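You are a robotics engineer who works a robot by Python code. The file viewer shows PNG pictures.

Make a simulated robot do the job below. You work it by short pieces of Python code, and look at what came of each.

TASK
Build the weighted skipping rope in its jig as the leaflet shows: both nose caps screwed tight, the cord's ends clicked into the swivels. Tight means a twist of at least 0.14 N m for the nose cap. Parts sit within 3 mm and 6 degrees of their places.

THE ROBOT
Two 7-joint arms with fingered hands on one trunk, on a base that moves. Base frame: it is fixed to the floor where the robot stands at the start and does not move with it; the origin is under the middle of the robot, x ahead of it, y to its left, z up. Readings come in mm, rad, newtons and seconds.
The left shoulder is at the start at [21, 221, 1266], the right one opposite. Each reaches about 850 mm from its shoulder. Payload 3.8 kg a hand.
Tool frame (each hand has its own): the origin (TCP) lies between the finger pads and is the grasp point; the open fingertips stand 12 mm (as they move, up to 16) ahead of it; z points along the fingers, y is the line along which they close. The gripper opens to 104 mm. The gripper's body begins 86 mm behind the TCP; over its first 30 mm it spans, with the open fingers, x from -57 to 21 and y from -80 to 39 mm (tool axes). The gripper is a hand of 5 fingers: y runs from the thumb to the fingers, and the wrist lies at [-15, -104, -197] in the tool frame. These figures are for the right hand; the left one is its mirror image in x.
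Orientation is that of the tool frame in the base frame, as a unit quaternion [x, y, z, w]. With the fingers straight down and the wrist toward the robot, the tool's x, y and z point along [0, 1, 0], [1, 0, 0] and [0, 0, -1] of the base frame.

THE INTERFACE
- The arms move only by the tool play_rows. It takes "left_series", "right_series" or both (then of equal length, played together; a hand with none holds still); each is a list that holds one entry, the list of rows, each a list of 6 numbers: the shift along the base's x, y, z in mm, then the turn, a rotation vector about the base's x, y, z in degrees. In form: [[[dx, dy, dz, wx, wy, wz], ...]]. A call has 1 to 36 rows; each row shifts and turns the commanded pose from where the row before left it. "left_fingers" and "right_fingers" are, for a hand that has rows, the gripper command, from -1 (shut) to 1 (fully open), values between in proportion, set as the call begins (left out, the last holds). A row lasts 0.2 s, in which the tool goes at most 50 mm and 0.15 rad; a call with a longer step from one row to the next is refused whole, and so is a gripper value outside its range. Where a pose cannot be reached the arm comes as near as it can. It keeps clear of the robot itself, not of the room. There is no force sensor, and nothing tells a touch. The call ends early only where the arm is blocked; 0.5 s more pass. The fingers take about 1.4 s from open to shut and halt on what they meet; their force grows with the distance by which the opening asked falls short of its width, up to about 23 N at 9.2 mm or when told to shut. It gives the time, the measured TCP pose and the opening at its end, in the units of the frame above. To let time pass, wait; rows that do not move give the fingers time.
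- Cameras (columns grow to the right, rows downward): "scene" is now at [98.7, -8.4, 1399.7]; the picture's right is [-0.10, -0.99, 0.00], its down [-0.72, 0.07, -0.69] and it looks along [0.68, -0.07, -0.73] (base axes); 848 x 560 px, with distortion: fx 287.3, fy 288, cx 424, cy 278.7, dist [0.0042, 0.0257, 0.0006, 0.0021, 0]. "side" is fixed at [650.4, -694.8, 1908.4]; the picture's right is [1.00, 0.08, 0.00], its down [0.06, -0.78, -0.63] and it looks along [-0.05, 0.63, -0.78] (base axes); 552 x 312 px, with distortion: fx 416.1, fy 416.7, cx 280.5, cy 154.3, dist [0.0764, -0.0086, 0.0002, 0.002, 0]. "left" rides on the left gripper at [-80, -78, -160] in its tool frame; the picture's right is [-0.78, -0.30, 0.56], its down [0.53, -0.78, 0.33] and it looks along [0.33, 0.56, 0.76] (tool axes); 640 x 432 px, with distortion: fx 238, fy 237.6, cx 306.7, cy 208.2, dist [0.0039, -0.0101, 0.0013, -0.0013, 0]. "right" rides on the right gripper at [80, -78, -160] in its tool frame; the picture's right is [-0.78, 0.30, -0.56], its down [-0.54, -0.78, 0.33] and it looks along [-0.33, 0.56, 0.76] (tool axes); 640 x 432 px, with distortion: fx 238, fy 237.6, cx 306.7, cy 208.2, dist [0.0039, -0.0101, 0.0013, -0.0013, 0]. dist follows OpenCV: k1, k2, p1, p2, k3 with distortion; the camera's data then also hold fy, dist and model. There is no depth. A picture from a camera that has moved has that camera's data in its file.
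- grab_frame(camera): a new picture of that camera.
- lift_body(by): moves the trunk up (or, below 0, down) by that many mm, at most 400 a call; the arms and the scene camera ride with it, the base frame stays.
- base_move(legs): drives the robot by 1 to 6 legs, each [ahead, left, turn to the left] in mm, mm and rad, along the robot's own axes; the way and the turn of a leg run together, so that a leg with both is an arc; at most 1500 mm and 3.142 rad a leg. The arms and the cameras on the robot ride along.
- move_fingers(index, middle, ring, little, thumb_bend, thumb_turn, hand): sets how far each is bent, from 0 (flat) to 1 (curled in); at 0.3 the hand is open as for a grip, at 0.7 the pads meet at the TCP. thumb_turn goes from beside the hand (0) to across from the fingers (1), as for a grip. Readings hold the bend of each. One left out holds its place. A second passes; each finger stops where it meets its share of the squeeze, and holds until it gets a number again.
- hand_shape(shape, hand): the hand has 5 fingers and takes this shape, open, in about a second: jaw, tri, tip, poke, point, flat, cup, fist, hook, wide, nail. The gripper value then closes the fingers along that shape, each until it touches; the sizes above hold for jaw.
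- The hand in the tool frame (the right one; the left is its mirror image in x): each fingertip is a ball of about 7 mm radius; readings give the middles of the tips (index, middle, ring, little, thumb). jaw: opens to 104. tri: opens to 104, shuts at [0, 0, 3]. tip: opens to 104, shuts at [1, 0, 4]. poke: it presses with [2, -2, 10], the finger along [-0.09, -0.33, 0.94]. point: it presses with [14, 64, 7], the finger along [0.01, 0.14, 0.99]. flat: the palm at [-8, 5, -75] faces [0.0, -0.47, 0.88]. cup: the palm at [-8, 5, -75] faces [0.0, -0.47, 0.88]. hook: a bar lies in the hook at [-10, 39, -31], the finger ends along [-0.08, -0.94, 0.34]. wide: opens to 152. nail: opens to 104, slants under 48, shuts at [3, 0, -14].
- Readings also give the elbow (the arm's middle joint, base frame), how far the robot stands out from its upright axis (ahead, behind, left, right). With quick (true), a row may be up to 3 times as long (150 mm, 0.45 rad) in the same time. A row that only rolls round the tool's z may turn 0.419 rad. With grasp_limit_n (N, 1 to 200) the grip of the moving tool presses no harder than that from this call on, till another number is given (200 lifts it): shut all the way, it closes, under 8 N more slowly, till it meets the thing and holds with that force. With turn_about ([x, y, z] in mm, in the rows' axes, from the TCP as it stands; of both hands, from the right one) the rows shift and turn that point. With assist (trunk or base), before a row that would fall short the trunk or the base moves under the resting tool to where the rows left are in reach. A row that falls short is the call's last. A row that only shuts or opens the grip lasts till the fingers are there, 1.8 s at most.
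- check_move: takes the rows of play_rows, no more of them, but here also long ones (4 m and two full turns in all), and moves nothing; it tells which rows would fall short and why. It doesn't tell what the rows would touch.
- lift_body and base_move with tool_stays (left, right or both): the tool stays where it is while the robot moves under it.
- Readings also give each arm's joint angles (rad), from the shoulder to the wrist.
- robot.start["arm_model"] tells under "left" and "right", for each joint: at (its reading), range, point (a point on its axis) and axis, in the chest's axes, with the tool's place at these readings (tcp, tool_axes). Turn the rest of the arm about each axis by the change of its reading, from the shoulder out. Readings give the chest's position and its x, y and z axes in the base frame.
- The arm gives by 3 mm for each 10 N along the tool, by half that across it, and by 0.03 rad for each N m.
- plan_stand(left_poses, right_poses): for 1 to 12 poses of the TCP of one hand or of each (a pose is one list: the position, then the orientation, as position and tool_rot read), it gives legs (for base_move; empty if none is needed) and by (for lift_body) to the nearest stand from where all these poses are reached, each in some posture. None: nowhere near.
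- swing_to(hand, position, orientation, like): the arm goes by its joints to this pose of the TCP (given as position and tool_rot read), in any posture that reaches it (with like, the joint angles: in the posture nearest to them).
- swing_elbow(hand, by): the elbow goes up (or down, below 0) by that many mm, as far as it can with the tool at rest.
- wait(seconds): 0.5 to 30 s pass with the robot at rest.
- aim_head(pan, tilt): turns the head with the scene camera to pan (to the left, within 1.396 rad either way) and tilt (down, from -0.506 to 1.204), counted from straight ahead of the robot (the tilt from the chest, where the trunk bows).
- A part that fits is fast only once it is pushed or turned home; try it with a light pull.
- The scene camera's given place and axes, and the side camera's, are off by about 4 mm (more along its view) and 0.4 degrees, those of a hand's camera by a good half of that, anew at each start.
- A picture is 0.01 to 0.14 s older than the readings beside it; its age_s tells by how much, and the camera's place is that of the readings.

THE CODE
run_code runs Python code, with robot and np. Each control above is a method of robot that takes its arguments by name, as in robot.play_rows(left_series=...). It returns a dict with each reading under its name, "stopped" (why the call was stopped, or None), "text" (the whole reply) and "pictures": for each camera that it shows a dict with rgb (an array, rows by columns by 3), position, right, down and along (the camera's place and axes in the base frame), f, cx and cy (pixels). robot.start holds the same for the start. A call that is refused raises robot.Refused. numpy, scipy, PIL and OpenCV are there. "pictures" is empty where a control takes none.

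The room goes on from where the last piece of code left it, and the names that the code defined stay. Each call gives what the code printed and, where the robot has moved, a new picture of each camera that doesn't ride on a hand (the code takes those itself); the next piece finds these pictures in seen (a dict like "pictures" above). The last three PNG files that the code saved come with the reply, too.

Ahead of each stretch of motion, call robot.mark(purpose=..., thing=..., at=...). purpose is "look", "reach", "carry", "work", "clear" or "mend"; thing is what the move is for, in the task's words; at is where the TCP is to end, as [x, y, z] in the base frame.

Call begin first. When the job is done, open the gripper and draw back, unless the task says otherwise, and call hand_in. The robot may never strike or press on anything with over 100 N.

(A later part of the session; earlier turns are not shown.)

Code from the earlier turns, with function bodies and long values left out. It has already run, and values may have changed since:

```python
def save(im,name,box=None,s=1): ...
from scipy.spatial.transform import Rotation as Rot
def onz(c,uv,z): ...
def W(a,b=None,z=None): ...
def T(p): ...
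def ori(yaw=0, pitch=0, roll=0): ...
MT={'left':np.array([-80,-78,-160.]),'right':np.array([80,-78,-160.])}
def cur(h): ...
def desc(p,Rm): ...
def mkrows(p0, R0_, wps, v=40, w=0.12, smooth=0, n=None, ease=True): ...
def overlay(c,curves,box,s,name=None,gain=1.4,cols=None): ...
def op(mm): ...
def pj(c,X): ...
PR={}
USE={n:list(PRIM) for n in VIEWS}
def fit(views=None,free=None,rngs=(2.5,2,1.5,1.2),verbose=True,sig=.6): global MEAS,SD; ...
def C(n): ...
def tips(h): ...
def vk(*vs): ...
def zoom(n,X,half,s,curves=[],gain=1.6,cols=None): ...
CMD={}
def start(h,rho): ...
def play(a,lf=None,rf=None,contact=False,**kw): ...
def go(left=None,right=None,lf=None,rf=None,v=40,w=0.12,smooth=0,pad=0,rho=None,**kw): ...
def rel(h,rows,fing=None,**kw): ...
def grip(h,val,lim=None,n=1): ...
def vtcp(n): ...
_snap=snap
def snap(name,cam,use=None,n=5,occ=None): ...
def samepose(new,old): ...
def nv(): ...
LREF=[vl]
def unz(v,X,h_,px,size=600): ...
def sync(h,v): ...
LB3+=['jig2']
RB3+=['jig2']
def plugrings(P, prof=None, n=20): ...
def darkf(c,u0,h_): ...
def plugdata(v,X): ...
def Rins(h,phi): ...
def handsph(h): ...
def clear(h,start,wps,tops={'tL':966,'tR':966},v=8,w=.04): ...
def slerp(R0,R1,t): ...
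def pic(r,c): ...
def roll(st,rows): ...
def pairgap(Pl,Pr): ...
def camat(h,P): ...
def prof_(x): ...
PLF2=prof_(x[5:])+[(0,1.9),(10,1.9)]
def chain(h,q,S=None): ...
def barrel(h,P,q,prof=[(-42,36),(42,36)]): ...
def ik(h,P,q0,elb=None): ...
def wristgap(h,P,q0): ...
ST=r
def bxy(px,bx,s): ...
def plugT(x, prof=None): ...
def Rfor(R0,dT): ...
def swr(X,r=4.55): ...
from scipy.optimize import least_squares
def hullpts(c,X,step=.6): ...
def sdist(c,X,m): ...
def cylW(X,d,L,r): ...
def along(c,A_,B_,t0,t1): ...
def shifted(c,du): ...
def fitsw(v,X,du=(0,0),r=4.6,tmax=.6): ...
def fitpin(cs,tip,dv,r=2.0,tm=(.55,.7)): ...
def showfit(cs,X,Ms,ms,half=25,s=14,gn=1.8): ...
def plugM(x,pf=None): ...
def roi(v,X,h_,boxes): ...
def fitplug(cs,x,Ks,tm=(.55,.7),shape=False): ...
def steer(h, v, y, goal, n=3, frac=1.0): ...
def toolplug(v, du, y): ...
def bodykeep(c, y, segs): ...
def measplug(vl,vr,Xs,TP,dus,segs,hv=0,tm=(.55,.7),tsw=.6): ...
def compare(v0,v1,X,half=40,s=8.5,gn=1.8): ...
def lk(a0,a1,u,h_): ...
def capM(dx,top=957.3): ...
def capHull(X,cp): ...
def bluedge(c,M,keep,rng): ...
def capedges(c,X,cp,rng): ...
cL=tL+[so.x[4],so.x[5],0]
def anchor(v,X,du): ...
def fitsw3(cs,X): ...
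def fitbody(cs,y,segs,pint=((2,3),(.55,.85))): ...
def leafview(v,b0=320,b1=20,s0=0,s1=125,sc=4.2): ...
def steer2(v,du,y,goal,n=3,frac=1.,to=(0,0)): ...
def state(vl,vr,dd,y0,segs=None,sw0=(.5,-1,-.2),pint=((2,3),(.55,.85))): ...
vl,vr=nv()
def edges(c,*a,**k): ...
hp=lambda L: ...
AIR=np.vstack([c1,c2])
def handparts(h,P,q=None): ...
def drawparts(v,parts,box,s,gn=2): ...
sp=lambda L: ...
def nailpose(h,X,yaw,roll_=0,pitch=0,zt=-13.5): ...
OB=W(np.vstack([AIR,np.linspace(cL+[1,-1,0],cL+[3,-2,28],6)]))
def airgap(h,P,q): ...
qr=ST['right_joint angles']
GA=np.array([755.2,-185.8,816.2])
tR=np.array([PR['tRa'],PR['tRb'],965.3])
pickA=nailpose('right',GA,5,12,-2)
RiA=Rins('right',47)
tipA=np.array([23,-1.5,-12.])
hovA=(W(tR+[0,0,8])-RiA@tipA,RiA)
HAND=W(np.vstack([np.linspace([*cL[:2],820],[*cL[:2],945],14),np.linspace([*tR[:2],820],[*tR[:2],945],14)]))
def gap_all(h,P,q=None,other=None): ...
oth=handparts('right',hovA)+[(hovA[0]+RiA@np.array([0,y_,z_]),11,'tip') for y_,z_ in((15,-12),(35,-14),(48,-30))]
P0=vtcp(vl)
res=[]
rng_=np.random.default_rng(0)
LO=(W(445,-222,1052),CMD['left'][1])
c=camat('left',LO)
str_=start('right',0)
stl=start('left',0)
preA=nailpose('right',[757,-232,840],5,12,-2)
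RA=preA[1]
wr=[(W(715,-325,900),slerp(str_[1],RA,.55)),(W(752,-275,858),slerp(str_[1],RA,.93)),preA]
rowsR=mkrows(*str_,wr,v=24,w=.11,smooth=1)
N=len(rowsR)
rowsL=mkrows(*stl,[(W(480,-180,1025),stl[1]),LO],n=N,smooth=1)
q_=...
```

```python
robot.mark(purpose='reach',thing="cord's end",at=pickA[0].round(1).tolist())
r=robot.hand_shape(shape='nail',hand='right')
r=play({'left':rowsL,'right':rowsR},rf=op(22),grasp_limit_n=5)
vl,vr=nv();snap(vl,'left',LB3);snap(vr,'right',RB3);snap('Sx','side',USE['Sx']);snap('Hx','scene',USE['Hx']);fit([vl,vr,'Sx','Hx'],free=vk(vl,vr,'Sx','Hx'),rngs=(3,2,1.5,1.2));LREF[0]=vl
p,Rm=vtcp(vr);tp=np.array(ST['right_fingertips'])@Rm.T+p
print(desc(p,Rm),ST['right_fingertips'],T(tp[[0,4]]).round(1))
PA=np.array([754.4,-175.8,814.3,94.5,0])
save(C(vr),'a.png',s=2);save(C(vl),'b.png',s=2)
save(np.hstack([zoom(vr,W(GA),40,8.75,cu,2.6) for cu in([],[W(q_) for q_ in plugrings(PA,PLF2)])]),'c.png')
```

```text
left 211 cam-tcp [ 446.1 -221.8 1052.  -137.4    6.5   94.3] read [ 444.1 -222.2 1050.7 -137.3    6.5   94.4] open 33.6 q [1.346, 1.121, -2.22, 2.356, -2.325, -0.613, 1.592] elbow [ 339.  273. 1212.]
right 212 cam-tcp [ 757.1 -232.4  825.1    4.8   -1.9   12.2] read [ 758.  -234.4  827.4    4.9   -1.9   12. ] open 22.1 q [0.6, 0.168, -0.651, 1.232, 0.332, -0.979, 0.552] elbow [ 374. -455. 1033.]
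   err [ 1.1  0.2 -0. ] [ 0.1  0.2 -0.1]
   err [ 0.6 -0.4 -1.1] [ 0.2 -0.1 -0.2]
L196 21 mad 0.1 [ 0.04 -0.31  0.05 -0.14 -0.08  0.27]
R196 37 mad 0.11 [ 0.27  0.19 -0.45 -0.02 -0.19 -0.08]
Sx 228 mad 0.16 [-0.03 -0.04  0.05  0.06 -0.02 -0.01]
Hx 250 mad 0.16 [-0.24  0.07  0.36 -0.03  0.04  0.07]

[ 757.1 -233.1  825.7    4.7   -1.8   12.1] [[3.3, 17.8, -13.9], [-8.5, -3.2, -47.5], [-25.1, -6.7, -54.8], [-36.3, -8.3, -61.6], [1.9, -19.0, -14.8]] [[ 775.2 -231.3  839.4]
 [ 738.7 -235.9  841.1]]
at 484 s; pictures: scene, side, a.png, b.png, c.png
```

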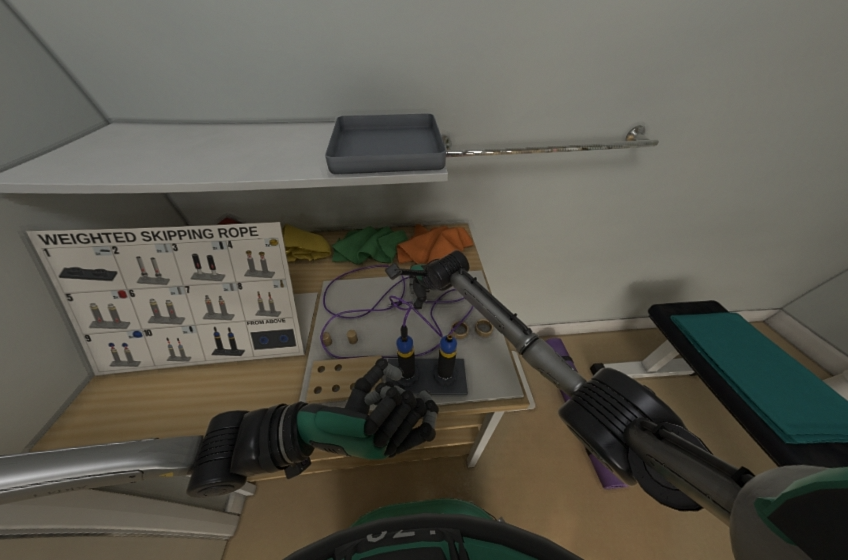

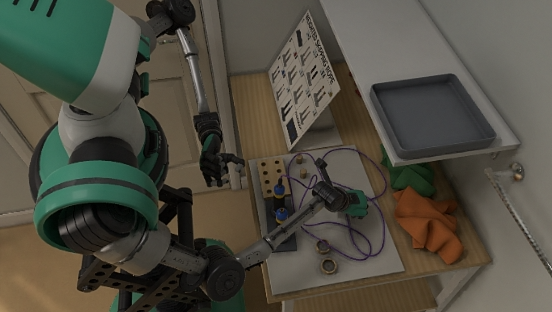

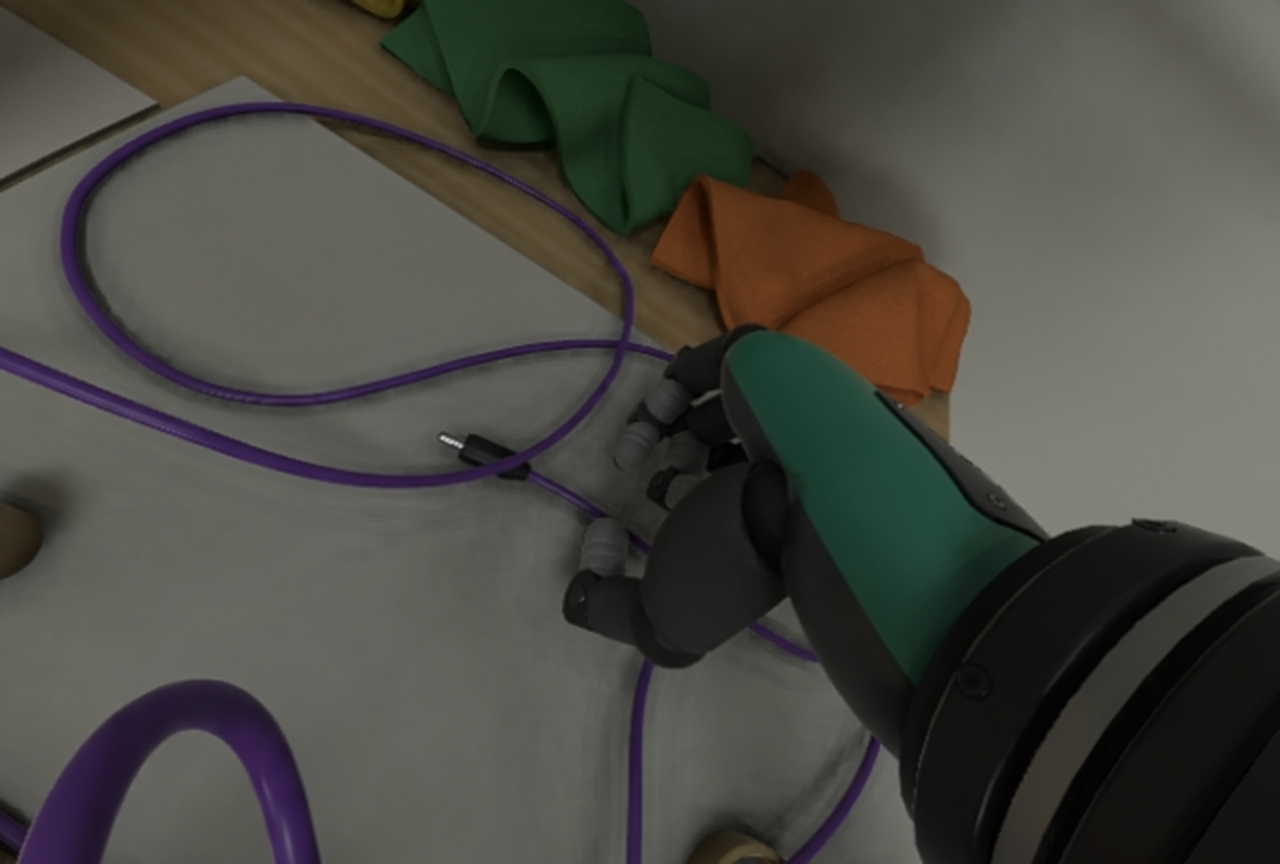

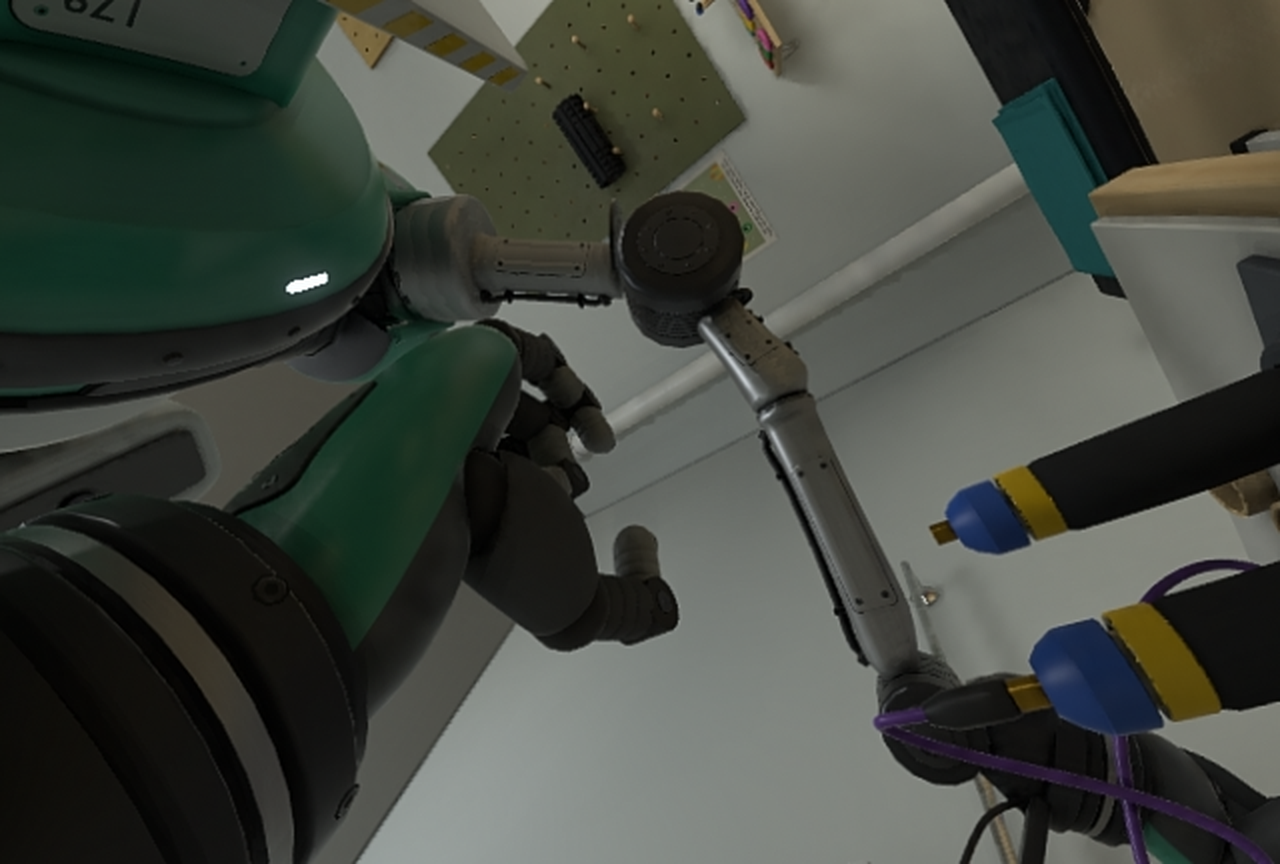

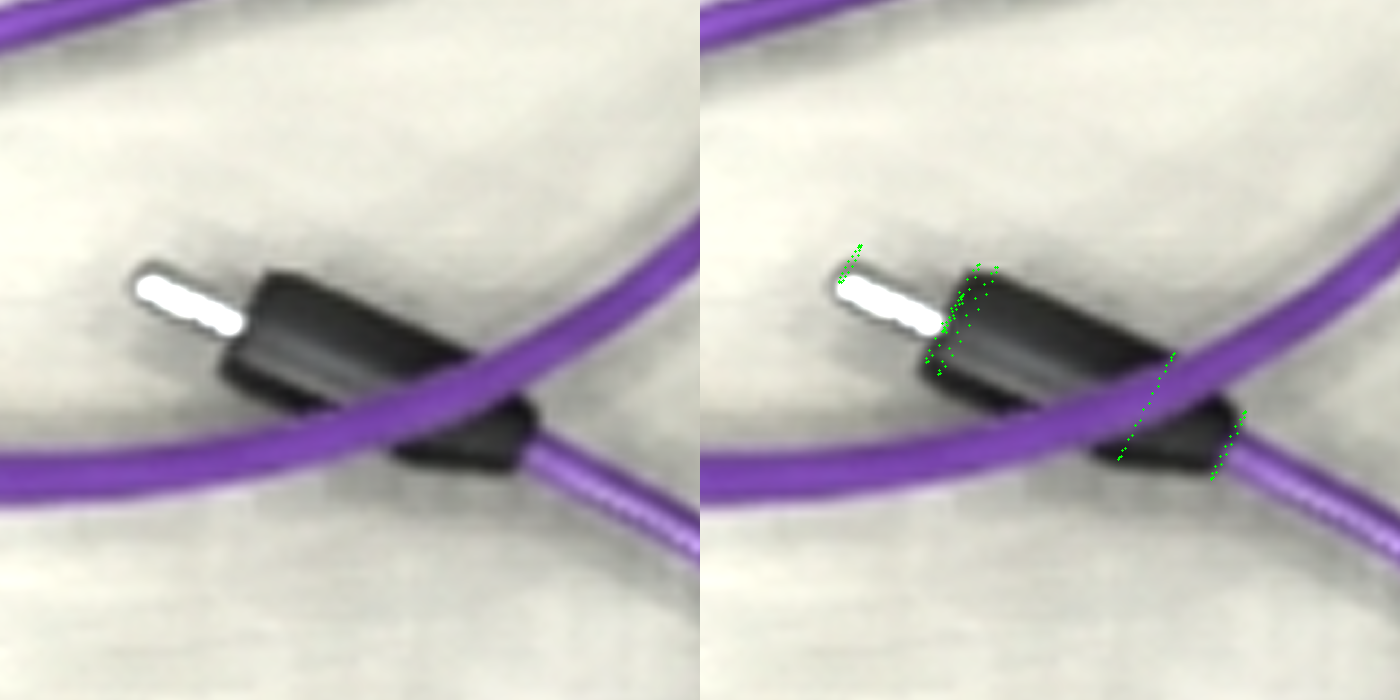

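```python
for nme,px in(('tip',(138,280)),('face',(243,325)),('tail',(527,447))): print(nme,T(onz(C(vr),unz(vr,GA,40,px,700),814.6)).round(1))
qr=ST['right_joint angles']
GA=np.array([755.0,-186.5,816.0]);pickA=nailpose('right',GA,6.5,12,-2)
for P in(nailpose('right',[758,-225,817],6.5,12,-2),pickA):
    print(airgap('right',P,qr),gap_all('right',P,qr),wristgap('right',P,qr))
q_=ik('right',pickA,np.array(qr));print(T(chain('right',q_)[0]).round(0))
print(robot.check_move(right_series=[mkrows(*start('right',0),[nailpose('right',[758,-225,817],6.5,12,-2),pickA],v=8)])['text'])
```

```text
tip [ 751.6 -165.9  814.6]
face [ 752.8 -175.8  814.6]
tail [ 756.2 -203.5  814.6]
({'cam': 13, 'little': 25, 'bracket': 26, 'ring': 31}, 20) {'air': 13, 'handle': 49} {'barreltL': 90, 'barreltR': 74, 'roottL': 105, 'roottR': 91, 'foretL': 102, 'foretR': 48}
({'barrel': 12, 'bracket': 16, 'root': 18, 'cam': 29}, 19) {'air': 12, 'handle': 30} {'barreltL': 68, 'barreltR': 82, 'roottL': 86, 'roottR': 94, 'foretL': 75, 'foretR': 30}
[[ 199. -353. 1266.]
 [ 199. -422. 1266.]
 [ 248. -426. 1194.]
 [ 382. -419. 1037.]
 [ 476. -373. 1005.]
 [ 664. -253.  996.]
 [ 694. -240.  951.]]
every row is in reach
right fingertips at the last pose, as now bent (base frame): [[796.0, 29.0, 817.0], [783.0, 3.0, 847.0], [787.0, -14.0, 852.0], [791.0, -25.0, 855.0], [762.0, 14.0, 818.0]]
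at 484 s; pictures: scene, side
```

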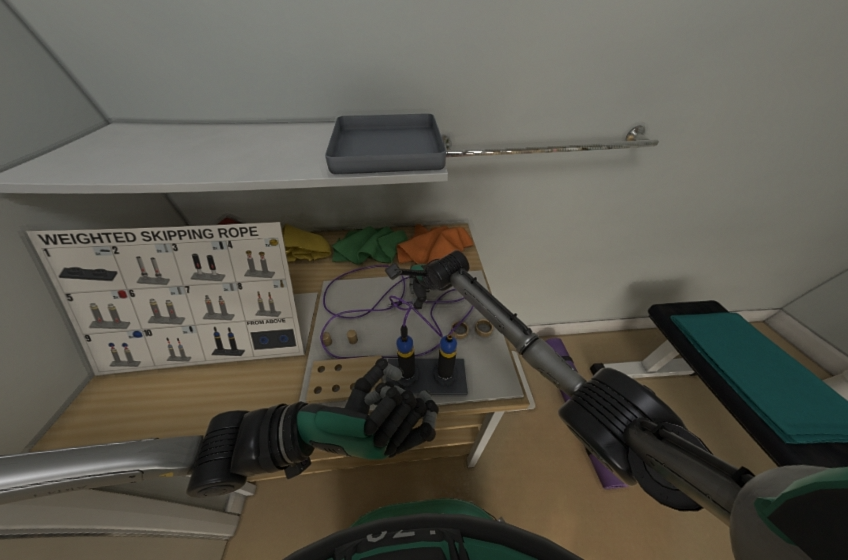

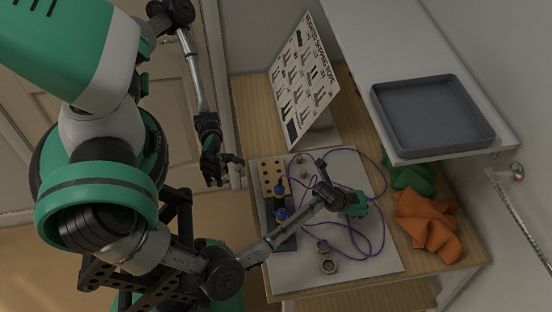

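```python
sync('right',vr)
GA=np.array([754.3,-187.7,817.4]);pickA=nailpose('right',GA,7,12,-1.2)
wp=[nailpose('right',[759.2,-229,820.5],6.5,12,-1.5),nailpose('right',[758.3,-221,817.8],7,12,-1.2),pickA]
print(airgap('right',pickA,qr),airgap('right',wp[1],qr))
r=go(right=wp,v=8,contact=True)
vl,vr=nv();snap(vr,'right',RB3);snap(vl,'left',LB3);fit([vr],free=vk(vr),rngs=(2.5,1.5,1.2))
p,Rm=vtcp(vr);tp=np.array(ST['right_fingertips'])@Rm.T+p
print(desc(p,Rm),ST['right_fingertips'],T(tp[[0,4]]).round(1))
save(C(vr),'a.png',s=2);save(zoom(vr,W(GA),55,8,[],2.8),'b.png');save(C(vl),'c.png',box=(380,200,640,432),s=3)
```

```text
({'barrel': 11, 'bracket': 15, 'root': 17, 'cam': 27}, 21) ({'cam': 13, 'bracket': 24, 'little': 27, 'ring': 34}, 21)
right 213 cam-tcp [ 754.4 -187.   804.2    7.    -0.8   11.7] read [ 754.9 -187.8  804.5    7.    -0.5   11.8] open 22.1 q [0.616, 0.063, -0.693, 1.107, 0.257, -0.894, 0.571] elbow [ 379. -420. 1034.]
   err [0.4 0.7 0.5] [-0.2 -0.5  0. ]
R197 57 mad 0.1 [-0.09  0.35 -0.52 -0.04 -0.04  0.  ]

[ 754.  -187.2  803.9    7.    -0.8   11.7] [[3.3, 17.8, -13.9], [-8.5, -3.2, -47.5], [-25.1, -6.7, -54.8], [-36.3, -8.3, -61.6], [1.9, -19.0, -14.8]] [[ 771.8 -184.6  818. ]
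 [ 735.5 -190.7  819.1]]
at 486 s; pictures: scene, side, a.png, b.png, c.png
```

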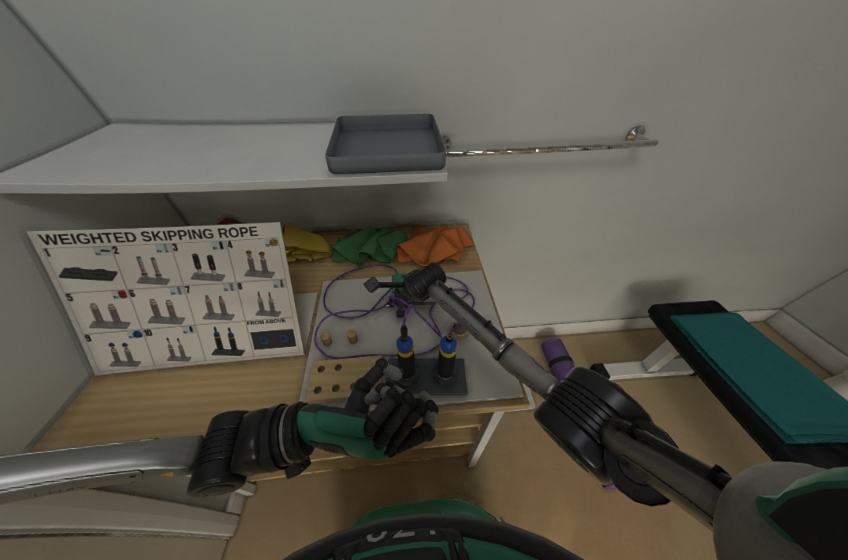

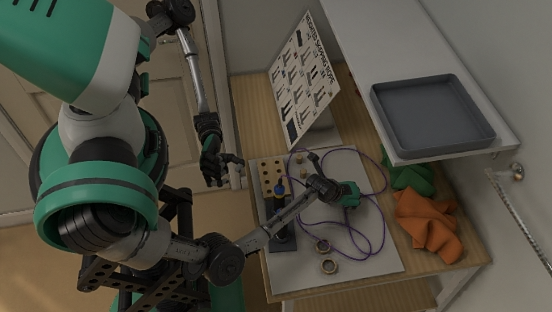

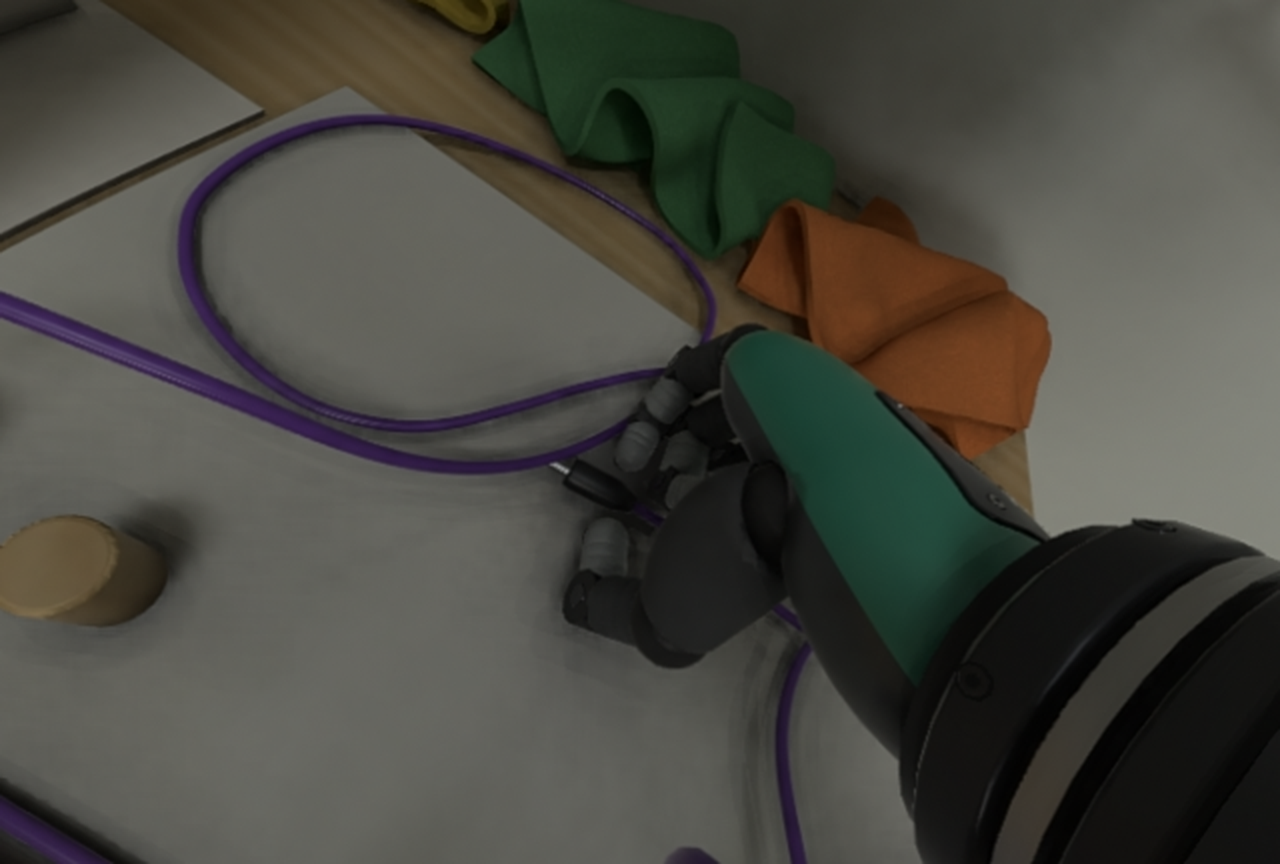

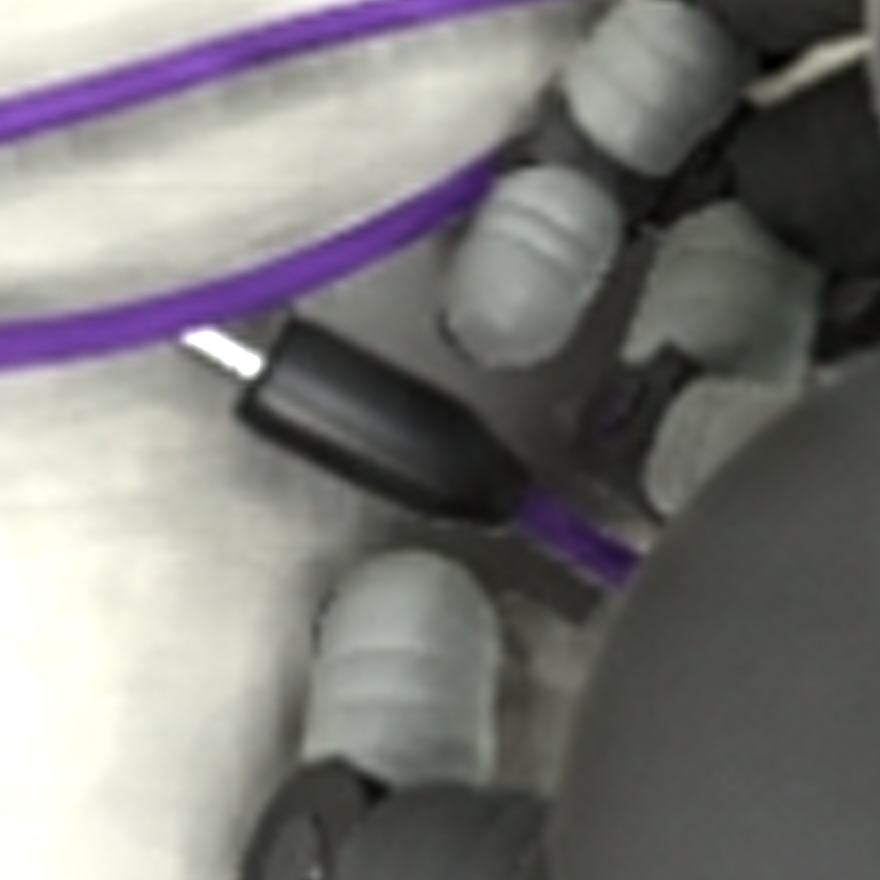

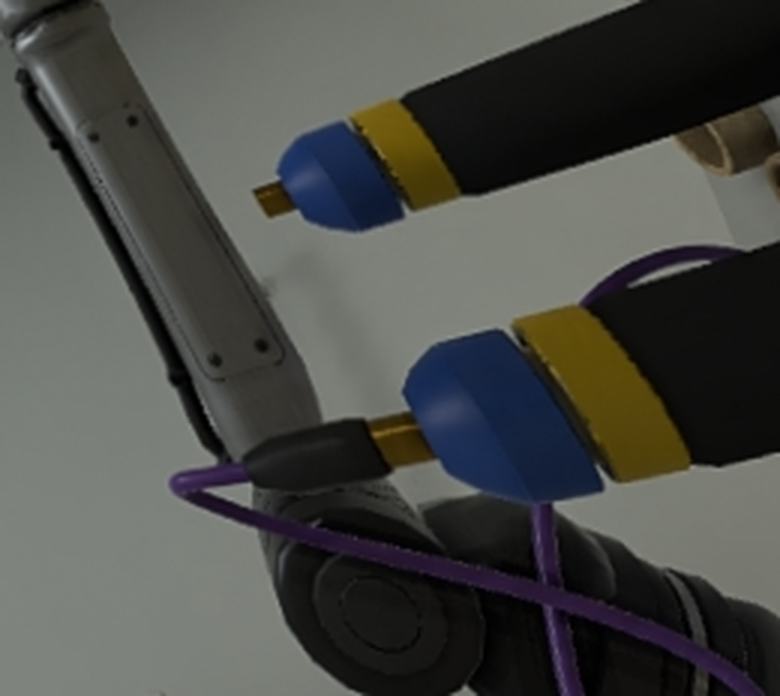

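```python
Fp,Tp=[T(onz(C(vr),unz(vr,GA,55,px,880),814.6)) for px in((263,365),(522,505))];dA=(Fp-Tp)/np.linalg.norm(Fp-Tp);mid=T(tp[[0,4]].mean(0))
print(Fp.round(1),Tp.round(1),np.degrees(np.arctan2(dA[1],dA[0])).round(1),'pinch behind face',((Fp-mid)@dA).round(1))
sh=Fp-12*dA-mid;sh=np.clip(sh,-3,3);print(sh)
r=rel('right',[[sh[0],sh[1],-2],[0,0,-1.9]],contact=True);print(r['right_fingertips'])
r=grip('right',-1,5)
vl,vr=nv();snap(vr,'right',RB3);fit([vr],free=vk(vr),rngs=(2.5,1.5,1.2))
p,Rm=vtcp(vr);tp=np.array(ST['right_fingertips'])@Rm.T+p
print(desc(p,Rm),T(tp[[0,4]]).round(1))
save(zoom(vr,W(GA),44,9,[],3.0),'b.png')
```

```text
[ 752.6 -169.5  814.6] [ 754.8 -197.9  814.6] 94.5 pinch behind face 18.1
[-0.14707204  3.         -3.        ]
right 214 cam-tcp [ 754.6 -184.1  800.2    7.1   -0.6   11.8] read [ 754.8 -185.5  800.9    6.9   -0.6   11.8] open 22.2 q [0.62, 0.052, -0.695, 1.084, 0.253, -0.88, 0.571] elbow [ 378. -420. 1034.]
   err [0.7 0.5 0.5] [-0.2 -0.6  0.1]
[[3.3, 17.8, -13.9], [-8.5, -3.2, -47.5], [-25.1, -6.7, -54.8], [-36.3, -8.3, -61.6], [1.9, -19.0, -14.8]]
right 215 cam-tcp [ 755.  -184.6  800.3    7.    -0.6   11.7] read [ 755.2 -185.9  801.     6.9   -0.6   11.8] open 13.1 q [0.62, 0.052, -0.695, 1.086, 0.253, -0.88, 0.572] elbow [ 378. -420. 1034.]
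   err [1.2 0.1 0.5] [-0.2 -0.6  0. ]
[[3.0, 12.4, -13.5], [-8.5, -3.2, -47.5], [-25.1, -6.7, -54.8], [-36.3, -8.3, -61.6], [2.1, -14.1, -14.3]]
R198 59 mad 0.1 [ 0.02 -0.03 -0.6  -0.05 -0.05 -0.02]

[ 754.9 -184.6  801.     7.    -0.5   11.7] [[ 767.3 -182.9  814.7]
 [ 741.1 -187.2  815.5]]
at 488 s; pictures: scene, side, b.png
```

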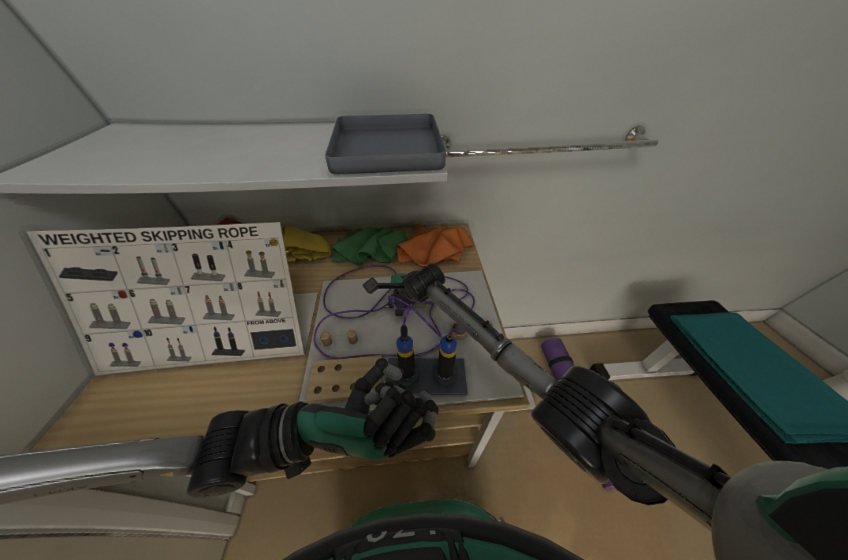

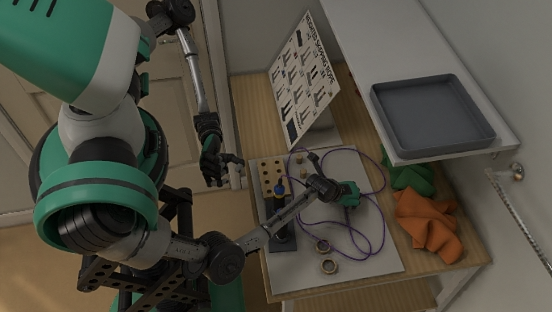

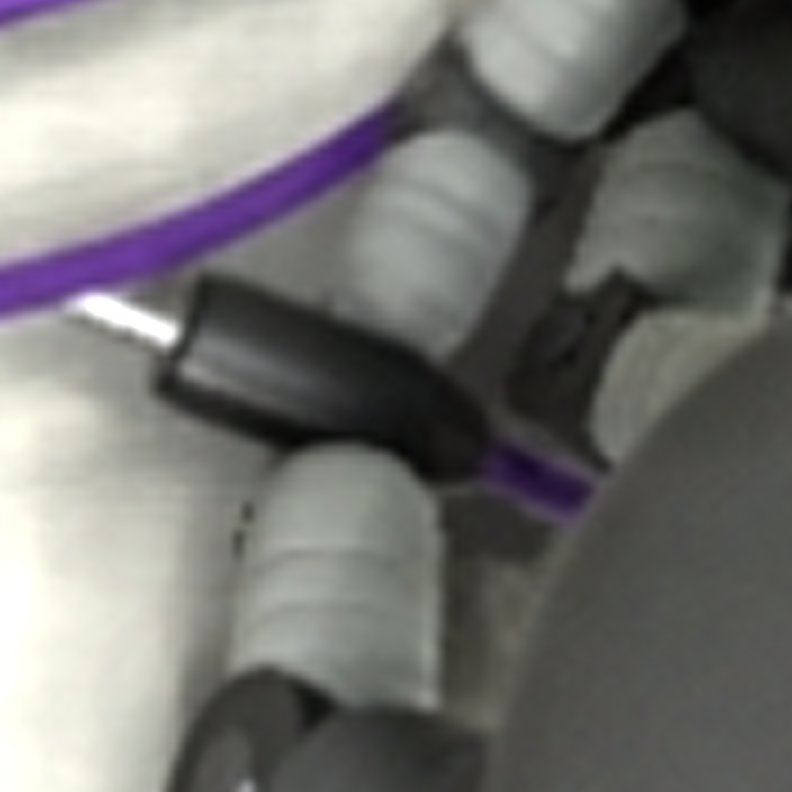

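```python
rows=[[0,0,0],[.5,-4,2],[1,-8,5],[1,-9,8],[1,-9,8],[0,-9,8],[0,-9,9],[0,-6,8]]
P_=roll(cur('right'),[np.r_[W(x_),0,0,0] for x_ in rows]);print([min(airgap('right',P,qr)[0].values()) for P in P_])
robot.mark(purpose='carry',thing="cord's end",at=hovA[0].round(1).tolist())
vr0=vr
r=rel('right',rows)
vl,vr=nv();_snap(vr,'right',RB3,3);_snap('Sx','side',USE['Sx'],3);_snap('Hx','scene',USE['Hx'],3);print(r['right_fingertips'],r['time'])
bxr=(262,205,332,275)
save(np.hstack([overlay(C(v),[],bxr,8,None,3.0) for v in(vr0,vr)]),'a.png');save(C(vr),'b.png',s=2)
```

```text
[7, 9, 16, 25, 31, 38, 38, 40]
right 216 cam-tcp [ 757.7 -238.6  846.4    7.    -0.6   11.8] read [ 758.  -239.1  848.1    6.9   -0.7   11.8] open 6.0 q [0.616, 0.222, -0.675, 1.307, 0.386, -1.007, 0.539] elbow [ 378. -467. 1039.]
   err [ 0.3  0.1 -1.3] [-0.1 -0.6  0. ]
[[2.6, 9.6, -13.3], [-8.7, -2.7, -58.5], [-24.6, -6.6, -64.2], [-36.9, -6.4, -70.0], [3.1, -13.5, -15.4]] 490.3
at 490 s; pictures: scene, side, a.png, b.png
```

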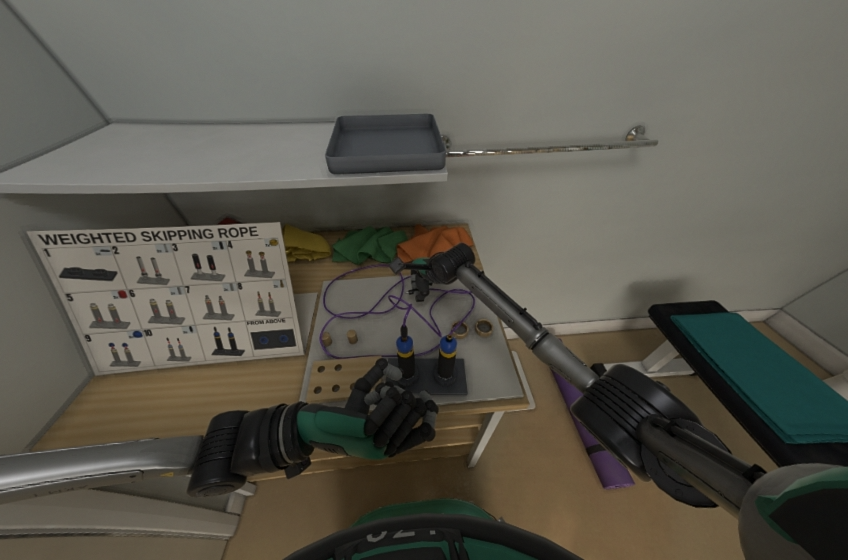

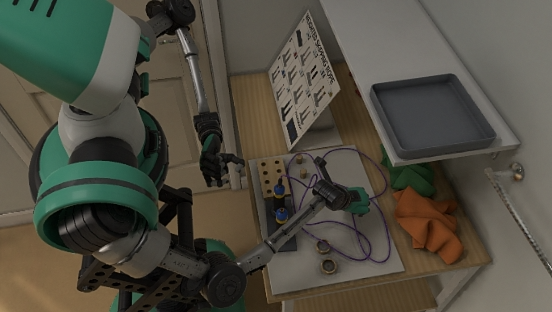

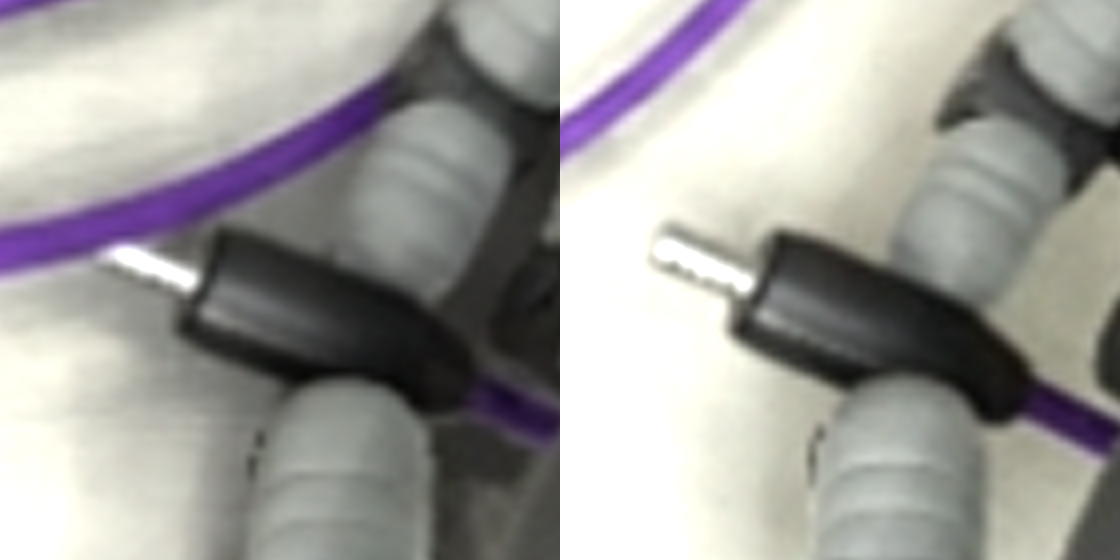

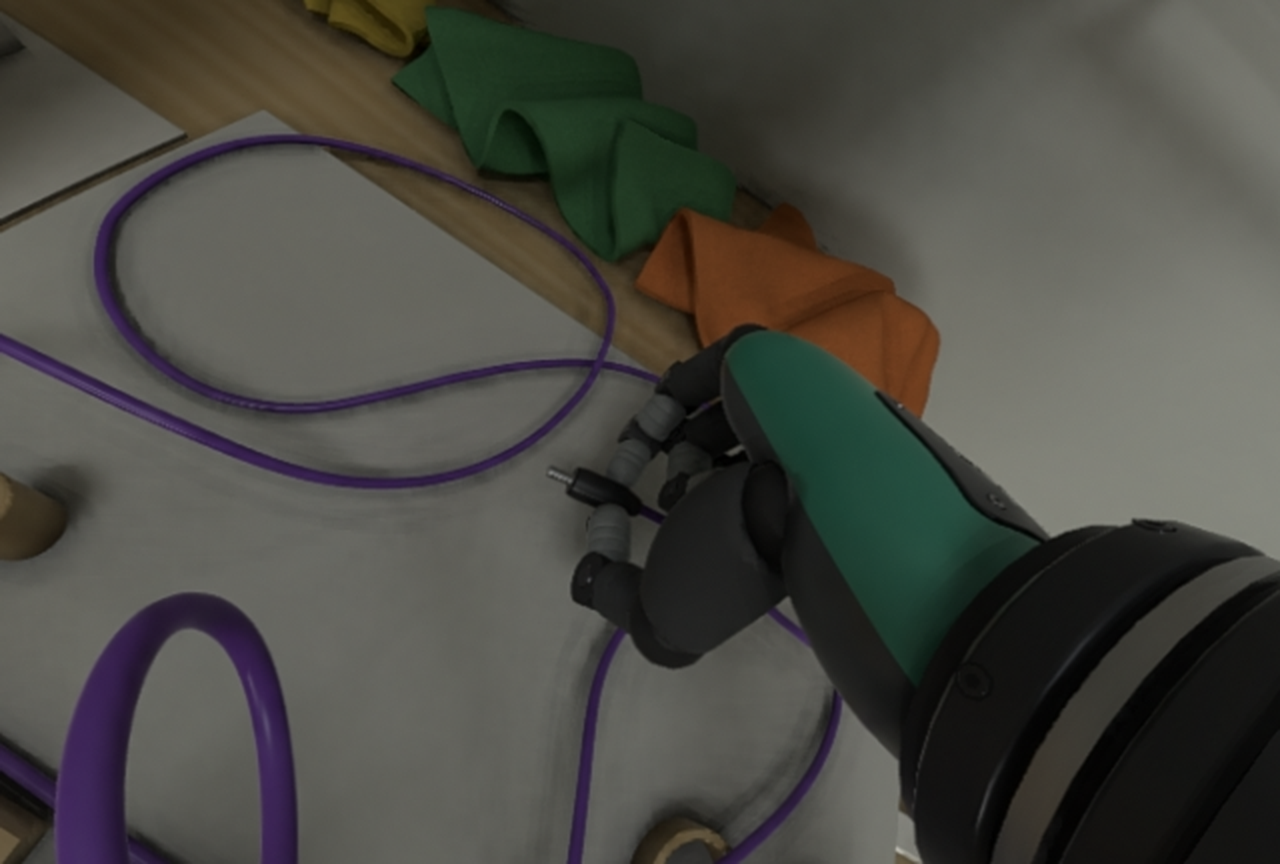

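```python
c=C(vr);p,Rm=vtcp(vr)
def plugT2(x):
    d=np.array([1,x[3],x[4]]);d/=np.linalg.norm(d);return np.array(x[:3]),d
def f_(x):
    t_,d=plugT2(x);U=pj(c,np.array([t_,t_-10*d,t_-37.3*d])@Rm.T+p);ob=np.array([bxy(q_,bxr,8) for q_ in((97,241),(194,282),(457,398))])
    s_=(t_[0]-2.8)/d[0];pin_=t_-s_*d
    return np.r_[(U-ob).ravel()/.4,(pin_[1]+1.9)/.7,(pin_[2]+12.5)/1.5]
so=least_squares(f_,[28,-2,-8,0,.15]);tipA,dTA=plugT2(so.x);print(tipA.round(1),dTA.round(3),so.fun.round(1))
RiA=Rfor(Rins('right',47),np.array([1,0,.5*dTA[2]]));hovA=(W(tR+[0,0,10])-RiA@tipA,RiA);print('hov',desc(*hovA),T(hovA[0]+RiA@MT['right']).round(0))
str_=start('right',0);Rp=str_[1]
cw=[(W(750,-285,905),slerp(Rp,RiA,.04)),(W(715,-318,972),slerp(Rp,RiA,.28)),(W(650,-318,1018),slerp(Rp,RiA,.6)),(W(585,-295,1034),slerp(Rp,RiA,.9)),(W(540,-272,1030),RiA),(hovA[0]+[0,0,8],RiA),hovA]
rowsR=mkrows(*str_,cw,v=22,w=.12,smooth=1);print(len(rowsR),robot.check_move(right_series=[rowsR])['text'][:300])
q_=np.array(ST['right_joint angles']);LP=handparts('left',vtcp(LREF[0]))+[(X,12,'t') for X in tips('left')]
for P in roll(str_,rowsR):
    q_=ik('right',P,q_);tipw=P[0]+P[1]@tipA;print(desc(*P),gap_all('right',P,q_,LP),'pin-air',round(np.linalg.norm(OB-tipw,axis=1).min()),q_.round(1))
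```

```text
[27.  -2.7 -5.1] [ 0.966 -0.018  0.258] [-0.3 -0.4  0.3  0.3  0.1 -0.2 -0.5  0.6]
hov [ 553.2 -277.  1001.4  137.    -0.   -82.7] [ 495. -454.  943.]
27 every row is in reach
right fingertips at the last pose, as now bent (base frame): [[594.0, -127.0, 1001.0], [585.0, -171.0, 1019.0], [586.0, -175.0, 1035.0], [584.0, -179.0, 1048.0], [613.0, -138.0, 1002.0]]
[ 756.  -247.1  858.2    7.6   -0.6   11.7] {'air': 43, 'handle': 90, 'other': 162} pin-air 80 [ 0.6  0.2 -0.7  1.3  0.4 -1.   0.5]
[ 754.1 -259.   872.9    8.7    0.6   11.2] {'air': 51, 'handle': 104, 'other': 169} pin-air 81 [ 0.6  0.3 -0.7  1.4  0.4 -1.1  0.5]
[ 751.9 -272.4  889.6    9.8    1.8   10.6] {'air': 64, 'handle': 118, 'other': 166} pin-air 87 [ 0.6  0.3 -0.6  1.5  0.5 -1.1  0.5]
[ 748.4 -283.9  905.2   11.2    3.2    9.8] {'air': 72, 'handle': 126, 'other': 163} pin-air 96 [ 0.6  0.4 -0.6  1.6  0.5 -1.1  0.5]
[ 742.7 -291.8  918.9   15.8    7.7    7.1] {'air': 68, 'handle': 116, 'other': 148} pin-air 100 [ 0.5  0.5 -0.6  1.6  0.5 -1.   0.4]
[ 736.  -298.2  931.7   20.7   11.9    4. ] {'air': 69, 'handle': 106, 'other': 134} pin-air 99 [ 0.5  0.5 -0.6  1.7  0.5 -1.   0.3]
[ 729.3 -304.5  944.5   25.9   15.8    0.5] {'air': 76, 'handle': 99, 'other': 124} pin-air 97 [ 0.5  0.6 -0.6  1.8  0.5 -0.9  0.3]
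[ 722.6 -310.8  957.4   31.5   19.4   -3.4] {'air': 88, 'handle': 96, 'other': 119} pin-air 97 [ 0.5  0.7 -0.6  1.9  0.6 -0.8  0.2]
[ 715.4 -315.7  968.8   37.4   22.6   -7.7] {'air': 101, 'handle': 96, 'other': 116} pin-air 97 [ 0.4  0.7 -0.6  1.9  0.6 -0.7  0.1]
[ 706.9 -317.8  977.4   43.7   25.4  -12.6] {'air': 105, 'handle': 96, 'other': 110} pin-air 95 [ 0.4  0.8 -0.6  2.   0.6 -0.6  0. ]
[ 697.7 -318.   984.3   50.4   27.6  -17.8] {'air': 103, 'handle': 97, 'other': 108} pin-air 92 [ 0.4  0.9 -0.6  2.   0.7 -0.5 -0. ]
[ 688.3 -318.   990.9   57.4   29.3  -23.4] {'air': 96, 'handle': 101, 'other': 110} pin-air 90 [ 0.4  0.9 -0.7  2.   0.7 -0.4 -0.1]
[ 679.  -318.   997.5   64.7   30.3  -29.2] {'air': 91, 'handle': 101, 'other': 117} pin-air 89 [ 0.4  1.  -0.7  2.1  0.7 -0.3 -0.2]
[ 669.7 -318.  1004.1   72.1   30.7  -35.2] {'air': 87, 'handle': 100, 'other': 127} pin-air 90 [ 0.4  1.1 -0.8  2.1  0.8 -0.2 -0.3]
[ 660.3 -318.  1010.7   79.5   30.4  -41.3] {'air': 81, 'handle': 97, 'other': 139} pin-air 91 [ 0.6  1.2 -1.   2.1  0.8 -0.1 -0.3]
[ 650.9 -317.2 1016.4   86.8   29.4  -47.1] {'air': 75, 'handle': 94, 'other': 153} pin-air 91 [ 0.7  1.3 -1.1  2.1  0.7  0.1 -0.3]
[ 641.1 -314.8 1020.1   93.9   27.8  -52.8] {'air': 68, 'handle': 87, 'other': 145} pin-air 89 [ 0.8  1.3 -1.3  2.1  0.6  0.2 -0.3]
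[ 631.2 -311.3 1022.6  100.6   25.7  -58.1] {'air': 60, 'handle': 80, 'other': 135} pin-air 87 [ 0.8  1.3 -1.3  2.1  0.5  0.3 -0.3]
[ 621.2 -307.8 1025.1  107.    23.   -62.9] {'air': 55, 'handle': 74, 'other': 126} pin-air 85 [ 0.9  1.3 -1.4  2.1  0.4  0.3 -0.3]
[ 611.3 -304.3 1027.5  113.    19.8  -67.3] {'air': 52, 'handle': 70, 'other': 115} pin-air 84 [ 0.9  1.3 -1.4  2.1  0.3  0.4 -0.3]
[ 601.3 -300.8 1030.   118.6   16.3  -71.3] {'air': 51, 'handle': 68, 'other': 102} pin-air 83 [ 0.9  1.3 -1.4  2.1  0.2  0.5 -0.3]
[ 590.5 -296.7 1032.1  123.8   12.4  -74.9] {'air': 52, 'handle': 64, 'other': 90} pin-air 81 [ 0.9  1.3 -1.4  2.1  0.1  0.5 -0.3]
[ 576.6 -290.5 1032.7  128.6    8.3  -77.9] {'air': 55, 'handle': 61, 'other': 76} pin-air 79 [ 0.9  1.3 -1.4  2.1  0.   0.6 -0.4]
[ 559.  -281.7 1031.6  132.9    4.2  -80.5] {'air': 60, 'handle': 60, 'other': 60} pin-air 76 [ 0.9  1.3 -1.5  2.1 -0.   0.6 -0.4]
[ 547.8 -275.6 1025.7  137.     0.   -82.7] {'air': 62, 'handle': 52, 'other': 53} pin-air 76 [ 0.9  1.3 -1.5  2.1 -0.1  0.7 -0.4]
[ 549.2 -275.5 1013.6  137.     0.   -82.7] {'air': 60, 'handle': 41, 'other': 57} pin-air 78 [ 0.9  1.3 -1.5  2.1 -0.1  0.7 -0.5]
[ 553.2 -277.  1001.4  137.     0.   -82.7] {'air': 58, 'handle': 31, 'other': 65} pin-air 79 [ 0.9  1.3 -1.5  2.  -0.1  0.7 -0.5]
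at 490 s; pictures: scene, side
```

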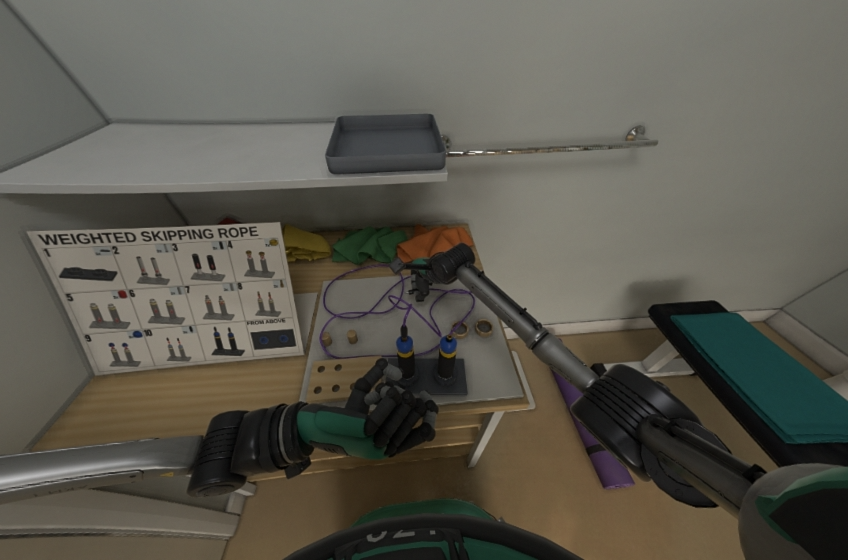

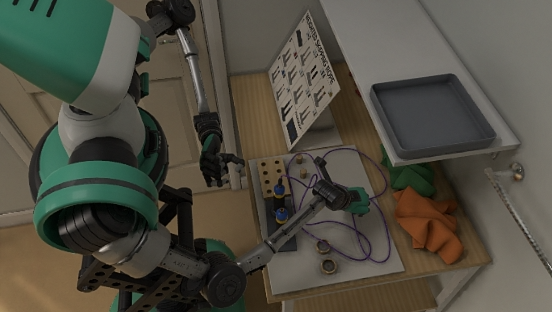

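```python
robot.mark(purpose='carry',thing="cord's end",at=hovA[0].round(1).tolist())
vr0=vr
r=play({'right':rowsR},rf=-1,grasp_limit_n=11)
vl,vr=nv();_snap(vl,'left',LB3,5);_snap(vr,'right',RB3,5);samepose(vl,LREF[0]);print(r['right_fingertips'],r['time'])
save(np.hstack([zoom(v,W(tR+[0,0,18]),40,8.75,[],2.0) for v in(vl,vr)]),'a.png');save(C(vl),'b.png',s=2);save(C(vr),'c.png',s=2)
```

```text
right 217 cam-tcp [ 551.7 -277.4  999.7  137.2   -0.2  -82.9] read [ 553.8 -278.  1003.9  137.3   -0.2  -82.8] open 5.7 q [1.026, 1.276, -1.637, 2.028, -0.005, 0.682, -0.562] elbow [ 294. -693. 1200.]
   err [-1.6 -0.3 -1.7] [ 0.  -0.3  0.2]
[[3.8, 9.7, -12.9], [-9.7, -3.1, -56.8], [-25.1, -4.4, -64.1], [-36.9, -6.4, -70.0], [3.1, -13.5, -15.4]] 496.4
at 496 s; pictures: scene, side, a.png, b.png, c.png
```

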